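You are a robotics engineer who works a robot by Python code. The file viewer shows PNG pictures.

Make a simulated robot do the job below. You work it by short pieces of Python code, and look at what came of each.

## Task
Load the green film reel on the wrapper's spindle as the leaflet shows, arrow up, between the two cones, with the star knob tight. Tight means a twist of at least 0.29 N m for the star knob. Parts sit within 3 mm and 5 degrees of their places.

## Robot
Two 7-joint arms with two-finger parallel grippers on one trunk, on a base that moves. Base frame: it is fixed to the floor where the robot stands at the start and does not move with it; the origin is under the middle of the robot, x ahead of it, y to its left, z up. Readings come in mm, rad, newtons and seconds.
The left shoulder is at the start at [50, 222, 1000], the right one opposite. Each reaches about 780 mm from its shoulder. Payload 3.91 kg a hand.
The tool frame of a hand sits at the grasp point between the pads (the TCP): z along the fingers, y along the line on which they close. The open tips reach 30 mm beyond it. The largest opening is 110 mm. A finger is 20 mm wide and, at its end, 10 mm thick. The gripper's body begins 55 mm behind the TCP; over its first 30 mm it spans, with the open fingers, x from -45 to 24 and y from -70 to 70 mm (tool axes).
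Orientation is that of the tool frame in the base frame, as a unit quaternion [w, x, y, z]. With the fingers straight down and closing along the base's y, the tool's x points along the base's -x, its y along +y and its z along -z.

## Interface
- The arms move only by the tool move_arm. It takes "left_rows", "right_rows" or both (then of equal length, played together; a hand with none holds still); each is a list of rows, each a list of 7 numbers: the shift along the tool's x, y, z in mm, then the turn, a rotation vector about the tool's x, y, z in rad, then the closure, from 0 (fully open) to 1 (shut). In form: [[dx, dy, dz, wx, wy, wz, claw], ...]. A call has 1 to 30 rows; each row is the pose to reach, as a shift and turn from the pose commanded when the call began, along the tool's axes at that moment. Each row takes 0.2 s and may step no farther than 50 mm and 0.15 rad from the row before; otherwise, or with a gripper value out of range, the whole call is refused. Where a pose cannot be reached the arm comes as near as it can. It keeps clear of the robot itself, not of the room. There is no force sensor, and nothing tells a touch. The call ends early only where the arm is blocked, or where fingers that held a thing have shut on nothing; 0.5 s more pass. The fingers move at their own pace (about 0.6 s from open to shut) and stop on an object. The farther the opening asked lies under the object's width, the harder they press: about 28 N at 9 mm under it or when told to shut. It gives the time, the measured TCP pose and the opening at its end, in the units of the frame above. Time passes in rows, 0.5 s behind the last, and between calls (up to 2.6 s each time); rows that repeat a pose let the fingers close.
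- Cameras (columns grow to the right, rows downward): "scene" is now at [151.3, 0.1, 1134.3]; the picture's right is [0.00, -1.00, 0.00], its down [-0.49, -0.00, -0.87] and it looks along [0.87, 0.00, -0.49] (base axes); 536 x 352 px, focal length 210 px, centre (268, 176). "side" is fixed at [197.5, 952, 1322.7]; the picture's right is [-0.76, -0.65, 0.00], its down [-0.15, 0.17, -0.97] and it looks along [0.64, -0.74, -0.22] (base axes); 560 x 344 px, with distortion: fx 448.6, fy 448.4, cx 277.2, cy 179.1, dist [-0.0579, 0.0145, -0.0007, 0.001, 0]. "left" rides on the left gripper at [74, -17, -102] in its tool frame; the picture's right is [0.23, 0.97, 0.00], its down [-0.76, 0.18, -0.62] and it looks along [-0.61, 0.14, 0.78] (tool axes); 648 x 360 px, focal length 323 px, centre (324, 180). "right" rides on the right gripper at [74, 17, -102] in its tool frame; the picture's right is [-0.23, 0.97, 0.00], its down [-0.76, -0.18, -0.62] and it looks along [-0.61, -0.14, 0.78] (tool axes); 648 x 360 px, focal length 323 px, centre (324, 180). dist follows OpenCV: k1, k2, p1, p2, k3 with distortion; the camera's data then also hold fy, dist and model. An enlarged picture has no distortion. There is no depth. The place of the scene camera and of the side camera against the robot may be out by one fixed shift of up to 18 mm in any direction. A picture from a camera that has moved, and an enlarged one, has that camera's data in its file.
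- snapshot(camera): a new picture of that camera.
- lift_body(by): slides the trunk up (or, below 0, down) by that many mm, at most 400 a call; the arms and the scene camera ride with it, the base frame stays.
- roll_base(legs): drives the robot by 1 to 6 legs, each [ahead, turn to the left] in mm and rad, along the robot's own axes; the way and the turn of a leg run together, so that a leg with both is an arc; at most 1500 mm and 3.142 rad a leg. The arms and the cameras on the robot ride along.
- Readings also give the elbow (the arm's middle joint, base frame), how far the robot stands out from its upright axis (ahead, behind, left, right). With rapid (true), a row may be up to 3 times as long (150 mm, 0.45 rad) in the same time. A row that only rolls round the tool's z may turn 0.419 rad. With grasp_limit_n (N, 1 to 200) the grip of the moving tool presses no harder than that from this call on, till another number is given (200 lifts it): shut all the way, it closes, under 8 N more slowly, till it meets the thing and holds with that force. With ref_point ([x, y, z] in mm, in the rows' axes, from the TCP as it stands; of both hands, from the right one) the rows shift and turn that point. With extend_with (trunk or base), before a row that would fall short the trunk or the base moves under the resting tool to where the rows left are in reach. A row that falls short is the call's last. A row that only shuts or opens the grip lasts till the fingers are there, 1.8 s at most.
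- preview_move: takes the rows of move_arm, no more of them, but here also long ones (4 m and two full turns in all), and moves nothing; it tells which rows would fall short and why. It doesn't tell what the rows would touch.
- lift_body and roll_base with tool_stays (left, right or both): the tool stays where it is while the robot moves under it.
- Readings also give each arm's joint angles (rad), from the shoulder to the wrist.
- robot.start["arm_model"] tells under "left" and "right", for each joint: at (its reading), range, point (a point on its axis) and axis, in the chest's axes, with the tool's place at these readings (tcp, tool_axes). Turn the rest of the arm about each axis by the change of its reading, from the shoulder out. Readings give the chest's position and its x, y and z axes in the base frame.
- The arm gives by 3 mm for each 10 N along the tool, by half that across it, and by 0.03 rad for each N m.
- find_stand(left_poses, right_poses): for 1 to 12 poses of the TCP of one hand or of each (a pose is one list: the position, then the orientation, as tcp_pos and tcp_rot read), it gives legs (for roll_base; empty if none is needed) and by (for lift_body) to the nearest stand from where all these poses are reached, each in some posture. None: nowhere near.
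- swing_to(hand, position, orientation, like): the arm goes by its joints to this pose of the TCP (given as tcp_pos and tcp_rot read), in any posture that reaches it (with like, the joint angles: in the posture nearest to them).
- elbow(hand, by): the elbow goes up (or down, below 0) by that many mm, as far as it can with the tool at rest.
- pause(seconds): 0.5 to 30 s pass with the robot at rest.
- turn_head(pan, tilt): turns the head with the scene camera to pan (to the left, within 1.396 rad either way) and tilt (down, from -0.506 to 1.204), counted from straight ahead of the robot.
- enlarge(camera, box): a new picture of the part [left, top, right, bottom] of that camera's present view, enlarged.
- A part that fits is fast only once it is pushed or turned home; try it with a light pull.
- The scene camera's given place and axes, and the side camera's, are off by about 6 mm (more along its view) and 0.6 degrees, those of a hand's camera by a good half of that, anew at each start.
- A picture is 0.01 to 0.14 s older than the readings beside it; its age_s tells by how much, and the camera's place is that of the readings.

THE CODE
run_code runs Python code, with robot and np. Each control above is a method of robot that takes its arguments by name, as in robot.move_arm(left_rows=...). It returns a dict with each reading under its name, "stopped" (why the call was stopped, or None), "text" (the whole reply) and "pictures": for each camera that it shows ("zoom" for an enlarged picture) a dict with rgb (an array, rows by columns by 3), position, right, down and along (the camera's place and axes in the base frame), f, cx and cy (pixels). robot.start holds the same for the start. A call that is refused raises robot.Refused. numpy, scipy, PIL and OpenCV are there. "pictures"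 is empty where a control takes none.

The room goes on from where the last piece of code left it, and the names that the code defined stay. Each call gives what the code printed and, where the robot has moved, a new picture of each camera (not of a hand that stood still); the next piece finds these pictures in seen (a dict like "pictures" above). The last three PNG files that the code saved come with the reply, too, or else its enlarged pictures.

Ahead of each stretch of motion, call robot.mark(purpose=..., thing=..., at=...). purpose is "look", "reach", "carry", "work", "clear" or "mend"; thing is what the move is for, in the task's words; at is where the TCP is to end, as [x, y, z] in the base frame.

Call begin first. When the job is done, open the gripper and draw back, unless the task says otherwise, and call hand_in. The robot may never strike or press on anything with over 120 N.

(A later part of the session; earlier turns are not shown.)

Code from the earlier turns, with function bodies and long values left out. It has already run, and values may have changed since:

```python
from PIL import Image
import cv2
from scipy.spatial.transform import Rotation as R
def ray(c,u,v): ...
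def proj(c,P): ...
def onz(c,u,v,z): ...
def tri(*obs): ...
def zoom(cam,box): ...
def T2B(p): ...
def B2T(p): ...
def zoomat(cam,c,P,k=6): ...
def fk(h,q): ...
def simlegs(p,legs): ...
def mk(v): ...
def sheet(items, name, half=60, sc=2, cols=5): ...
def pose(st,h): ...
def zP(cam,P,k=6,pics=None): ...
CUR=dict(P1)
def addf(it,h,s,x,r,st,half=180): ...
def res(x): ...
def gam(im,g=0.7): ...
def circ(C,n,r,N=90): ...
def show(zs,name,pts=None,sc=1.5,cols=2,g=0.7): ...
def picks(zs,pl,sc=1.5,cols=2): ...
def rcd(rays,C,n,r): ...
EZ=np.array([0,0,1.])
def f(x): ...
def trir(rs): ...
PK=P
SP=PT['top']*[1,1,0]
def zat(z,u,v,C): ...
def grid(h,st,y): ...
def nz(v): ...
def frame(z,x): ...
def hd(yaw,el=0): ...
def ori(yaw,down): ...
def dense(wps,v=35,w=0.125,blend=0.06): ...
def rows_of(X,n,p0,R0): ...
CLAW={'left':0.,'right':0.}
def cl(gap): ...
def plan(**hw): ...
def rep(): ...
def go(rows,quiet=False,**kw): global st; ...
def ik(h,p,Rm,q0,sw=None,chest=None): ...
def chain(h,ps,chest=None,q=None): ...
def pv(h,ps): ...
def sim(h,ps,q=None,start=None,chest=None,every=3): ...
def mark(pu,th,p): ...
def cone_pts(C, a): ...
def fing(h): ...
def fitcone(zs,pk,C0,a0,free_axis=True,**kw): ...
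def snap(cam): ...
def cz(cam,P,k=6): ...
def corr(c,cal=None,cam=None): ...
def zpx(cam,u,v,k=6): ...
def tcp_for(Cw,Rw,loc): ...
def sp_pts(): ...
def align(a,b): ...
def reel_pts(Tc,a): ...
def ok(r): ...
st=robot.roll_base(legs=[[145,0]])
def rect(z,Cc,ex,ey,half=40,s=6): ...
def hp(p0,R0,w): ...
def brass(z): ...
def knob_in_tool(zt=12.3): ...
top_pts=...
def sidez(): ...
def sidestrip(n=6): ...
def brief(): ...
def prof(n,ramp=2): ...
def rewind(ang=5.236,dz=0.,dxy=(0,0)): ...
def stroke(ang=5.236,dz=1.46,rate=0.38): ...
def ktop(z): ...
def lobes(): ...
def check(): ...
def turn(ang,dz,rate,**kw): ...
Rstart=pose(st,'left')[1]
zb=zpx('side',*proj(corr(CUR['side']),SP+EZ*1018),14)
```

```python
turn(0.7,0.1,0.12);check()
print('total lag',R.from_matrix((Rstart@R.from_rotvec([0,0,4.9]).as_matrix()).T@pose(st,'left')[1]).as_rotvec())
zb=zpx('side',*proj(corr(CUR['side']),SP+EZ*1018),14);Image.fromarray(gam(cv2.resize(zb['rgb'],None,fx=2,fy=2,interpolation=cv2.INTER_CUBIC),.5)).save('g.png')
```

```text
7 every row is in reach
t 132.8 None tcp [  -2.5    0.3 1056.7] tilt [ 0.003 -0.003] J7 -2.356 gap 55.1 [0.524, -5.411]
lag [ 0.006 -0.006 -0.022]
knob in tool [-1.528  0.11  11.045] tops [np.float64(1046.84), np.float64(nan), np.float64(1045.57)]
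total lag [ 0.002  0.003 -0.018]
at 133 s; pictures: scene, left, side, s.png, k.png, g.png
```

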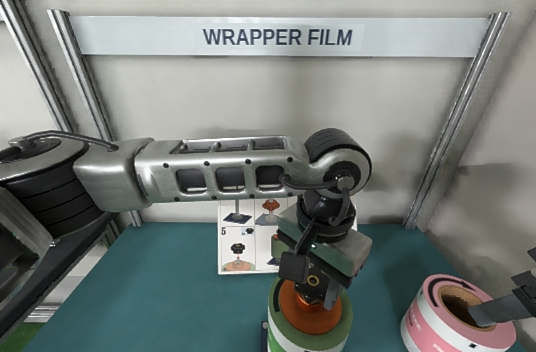

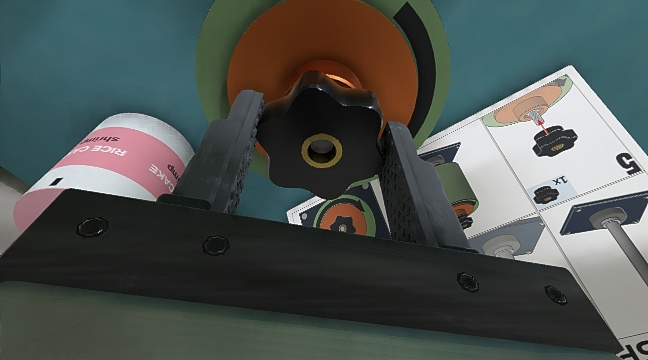

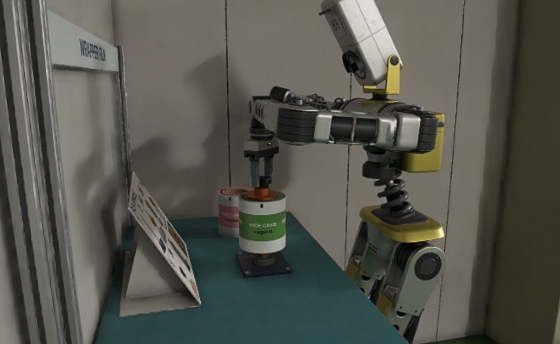

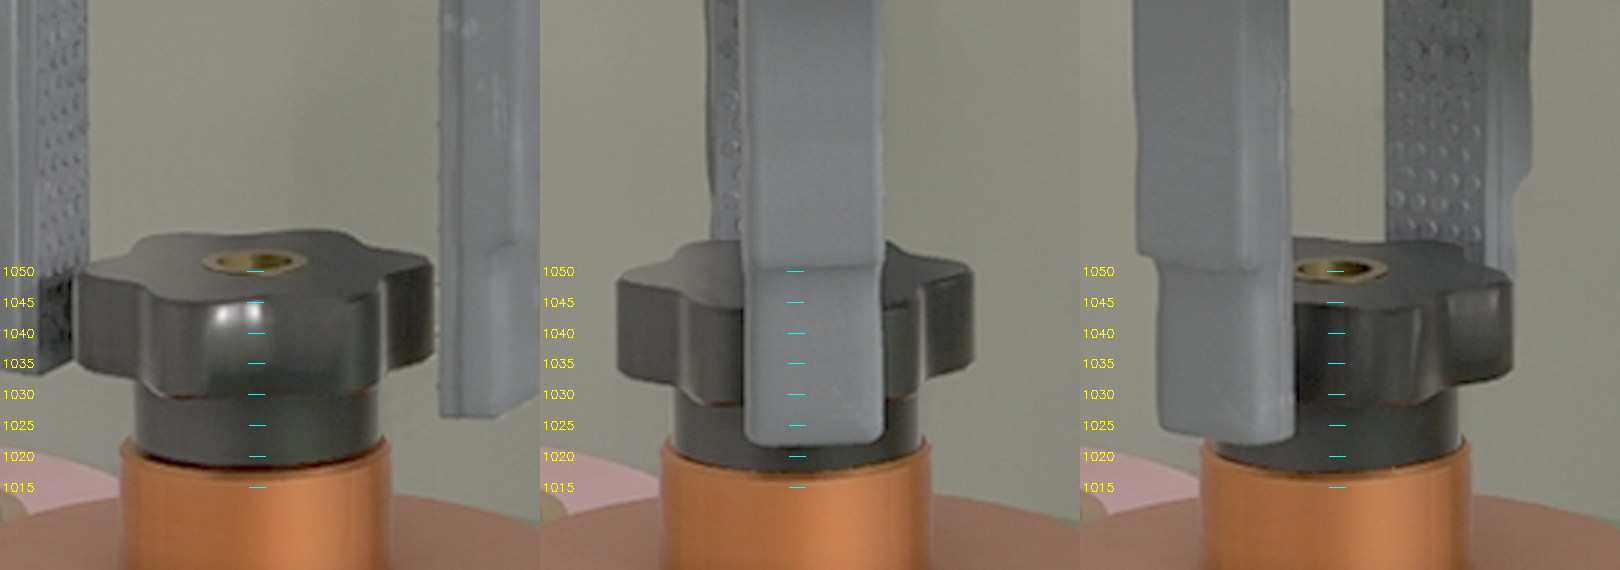

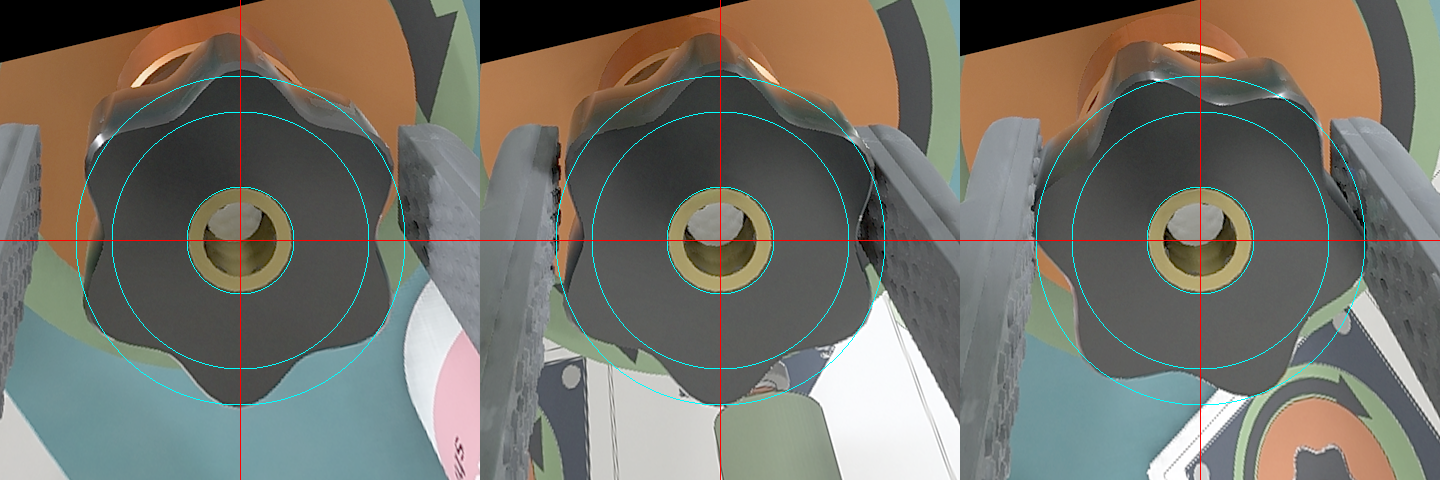

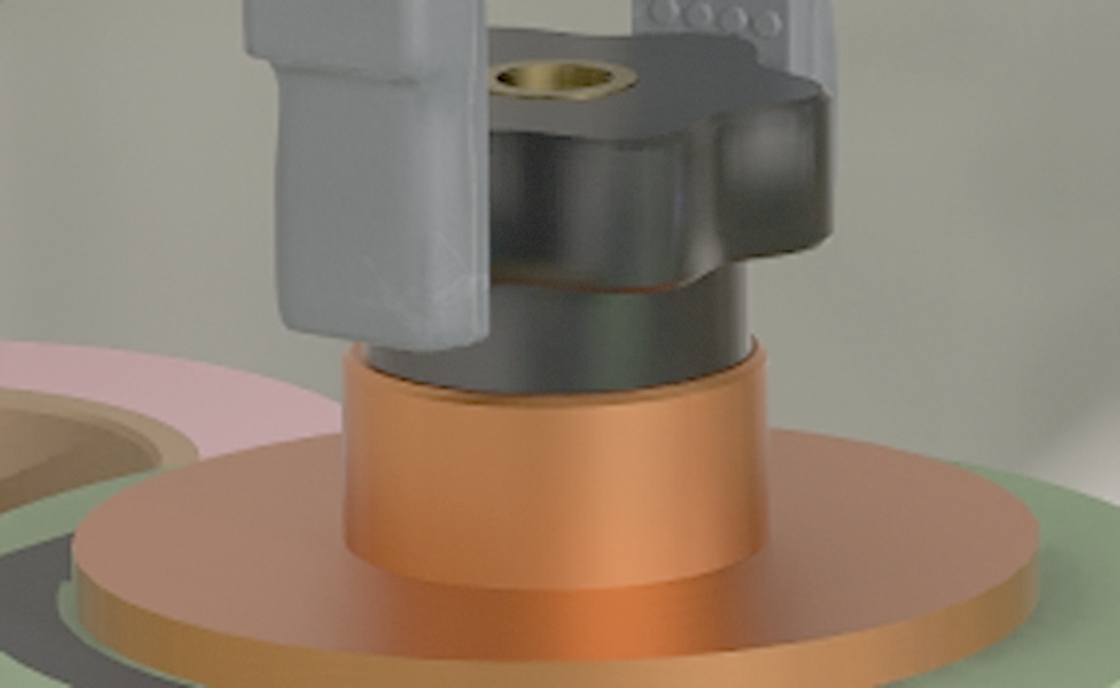

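```python
pend=T2B([560,-580,1110])
mark('clear','star knob',pend)
Rb=pose(st,'left')[1];c_b=snap('left');j_b=st['left_joint angles'][6]
go({'left_rows':[[0,0,0,0,0,0,cl(80)]]},quiet=True,grasp_limit_n=200);brief()
c_a=snap('left')
print('spring-back',R.from_matrix(Rb.T@pose(st,'left')[1]).as_rotvec(),j_b-st['left_joint angles'][6])
g0,g1=[cv2.cvtColor(c['rgb'],cv2.COLOR_RGB2GRAY) for c in(c_b,c_a)]
m=np.zeros_like(g0);m[70:230,490:630]=255
p0=cv2.goodFeaturesToTrack(g0,40,.05,5,mask=m);p1,s_,_=cv2.calcOpticalFlowPyrLK(g0,g1,p0,None)
c=corr(dict(c_b,tcp=pose(st,'left')))
an=[]
for a_,b_ in zip(p0[:,0],p1[:,0]):
    A_=onz(c,*a_,850)-SP;B_=onz(c,*b_,850)-SP;an.append(np.arctan2(B_[1],B_[0])-np.arctan2(A_[1],A_[0]))
print('optical spring-back',np.median(an))
check()
```

```text
t 133.4 None tcp [  -2.6    0.2 1056.7] tilt [ 0.003 -0.003] J7 -2.374 gap 80.0 [0.524, -5.411]
spring-back [ 0.    -0.     0.016] 0.018000000000000238
optical spring-back 0.0194672294227759
knob in tool [-1.51   0.325 11.077] tops [np.float64(nan), np.float64(1045.57), np.float64(1045.56)]
at 133 s; pictures: scene, left, side, s.png, k.png
```

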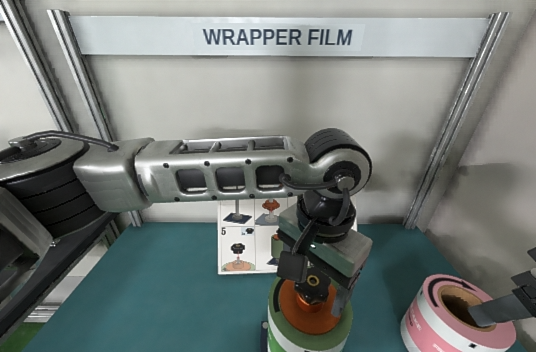

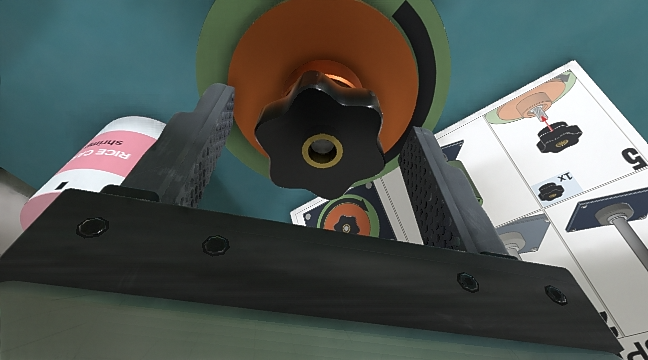

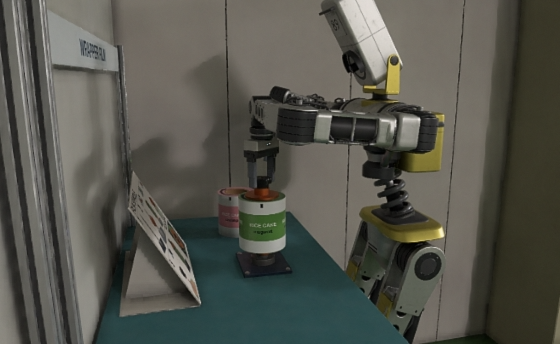

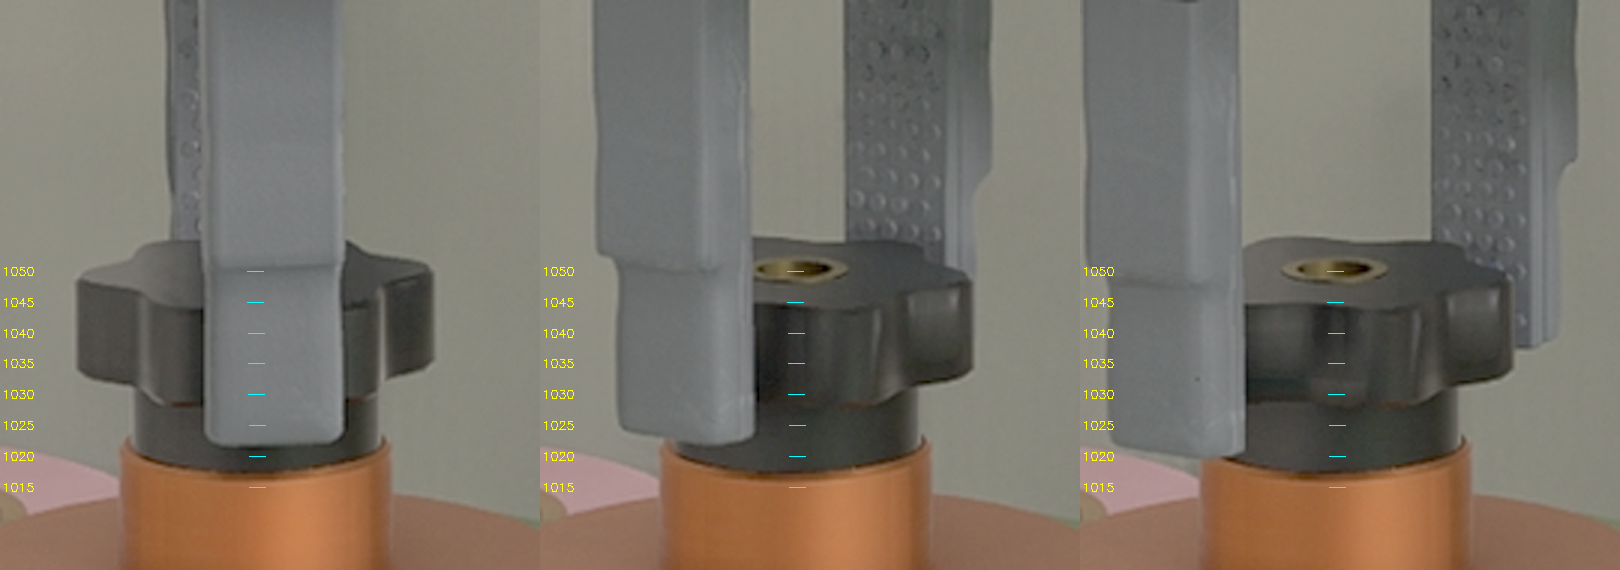

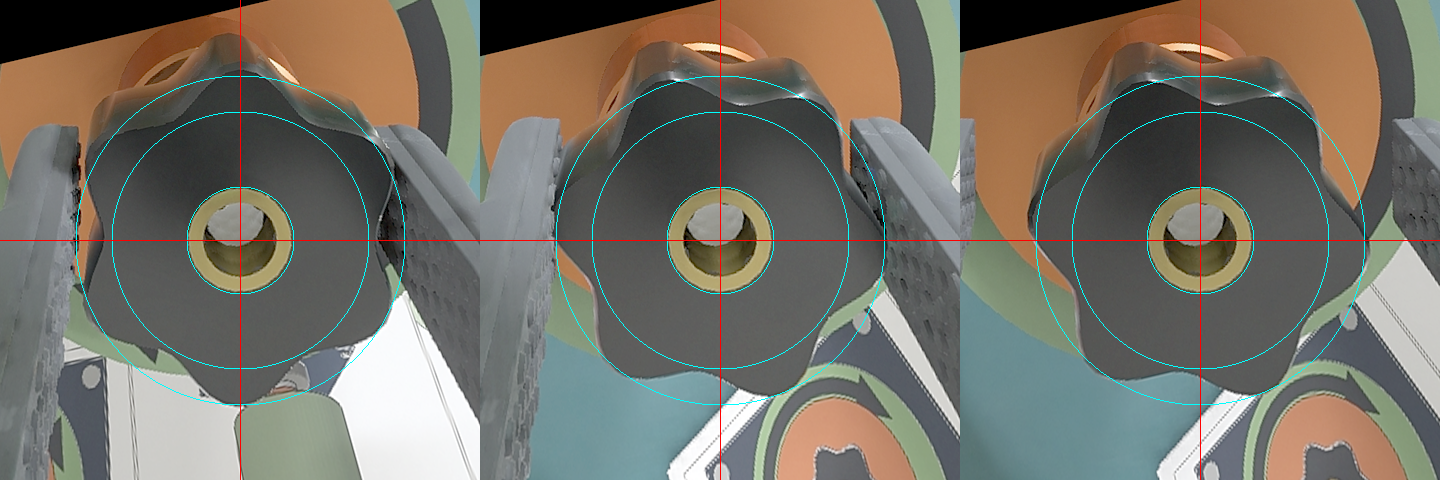

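```python
pl,Rl=pose(st,'left');pend=T2B([615,-590,1120])
mark('clear','star knob',pend)
r=plan(left=[(pl+EZ*62,Rl,cl(90),20),(pend,ori(0,90),0)])
if ok(r):
    go(r)
    zs=[cz('side',SP+EZ*920,3),cz('scene',SP+EZ*1000,3),cz('side',SP+EZ*1000,6),cz('side',PK-EZ*60,4)]
    show(zs,'c.png',reel_pts(SP+EZ*991,EZ)[::2]+[circ(PK,EZ,68,40),circ(SP+EZ*815.5,EZ,19,20),circ(SP+EZ*1045.6,EZ,8.6,12)]+top_pts()[:1])
```

```text
13 every row is in reach
stopped: None t 136.3 chest [ 293.5 -765.8 1200.9]
left [ 619.2 -589.3 1118.5] z [ 0.002 -0.001 -1.   ] x [-1.     0.006 -0.002] gap 108.0 
   q [1.759, 0.89, -1.361, 2.201, -1.26, 1.78, -1.805] elbow [ 533. -319. 1242.]
right [  609.1 -1058.7  1082.1] z [ 0.307  0.055 -0.95 ] x [-0.937 -0.158 -0.312] gap 72.1 
   q [1.328, 1.588, -1.031, 2.48, -1.546, 1.515, -2.395] elbow [  366. -1286.  1209.]
at 136 s; pictures: scene, left, side, c.png
```

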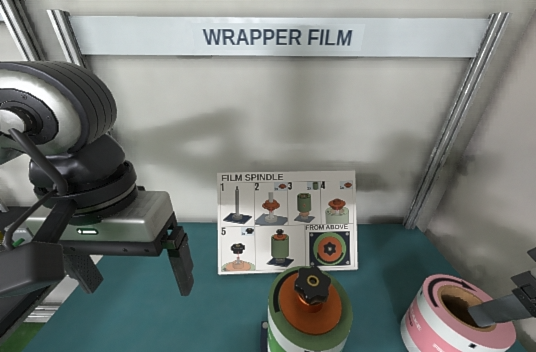

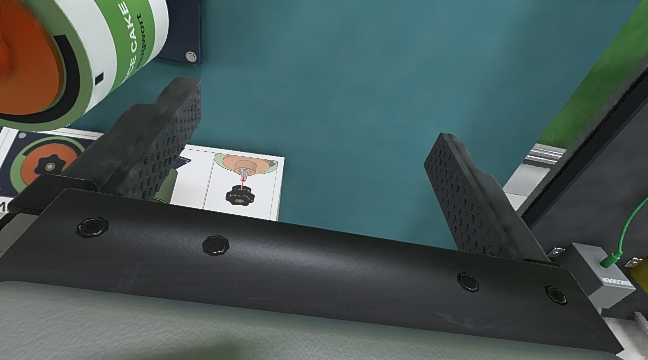

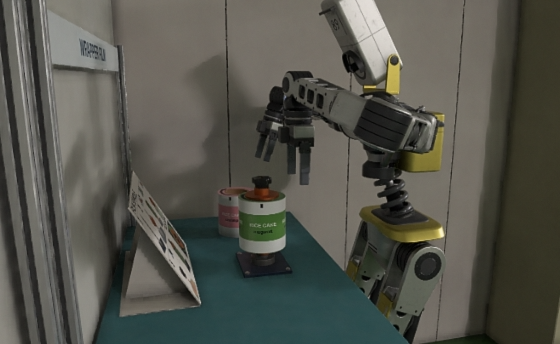

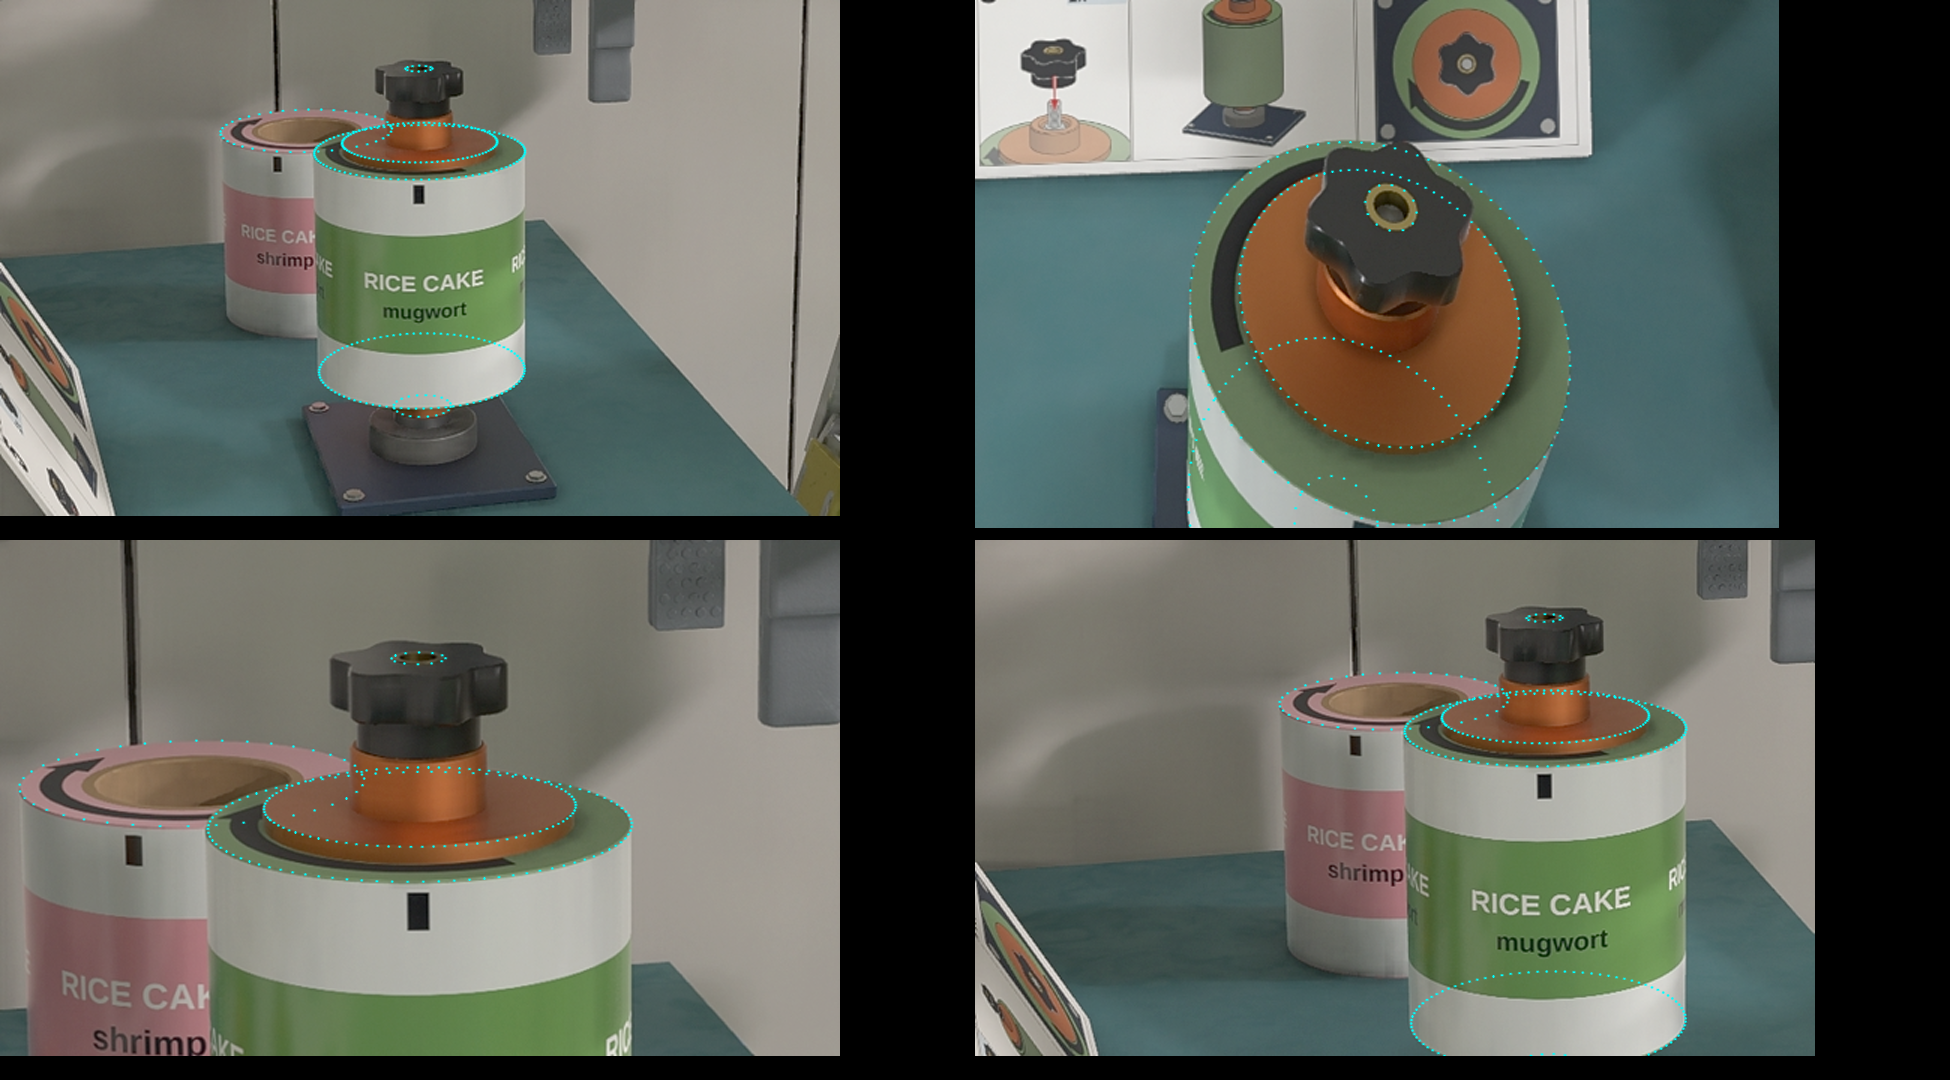

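Request:
hand_in()

```text
Handed in.
```

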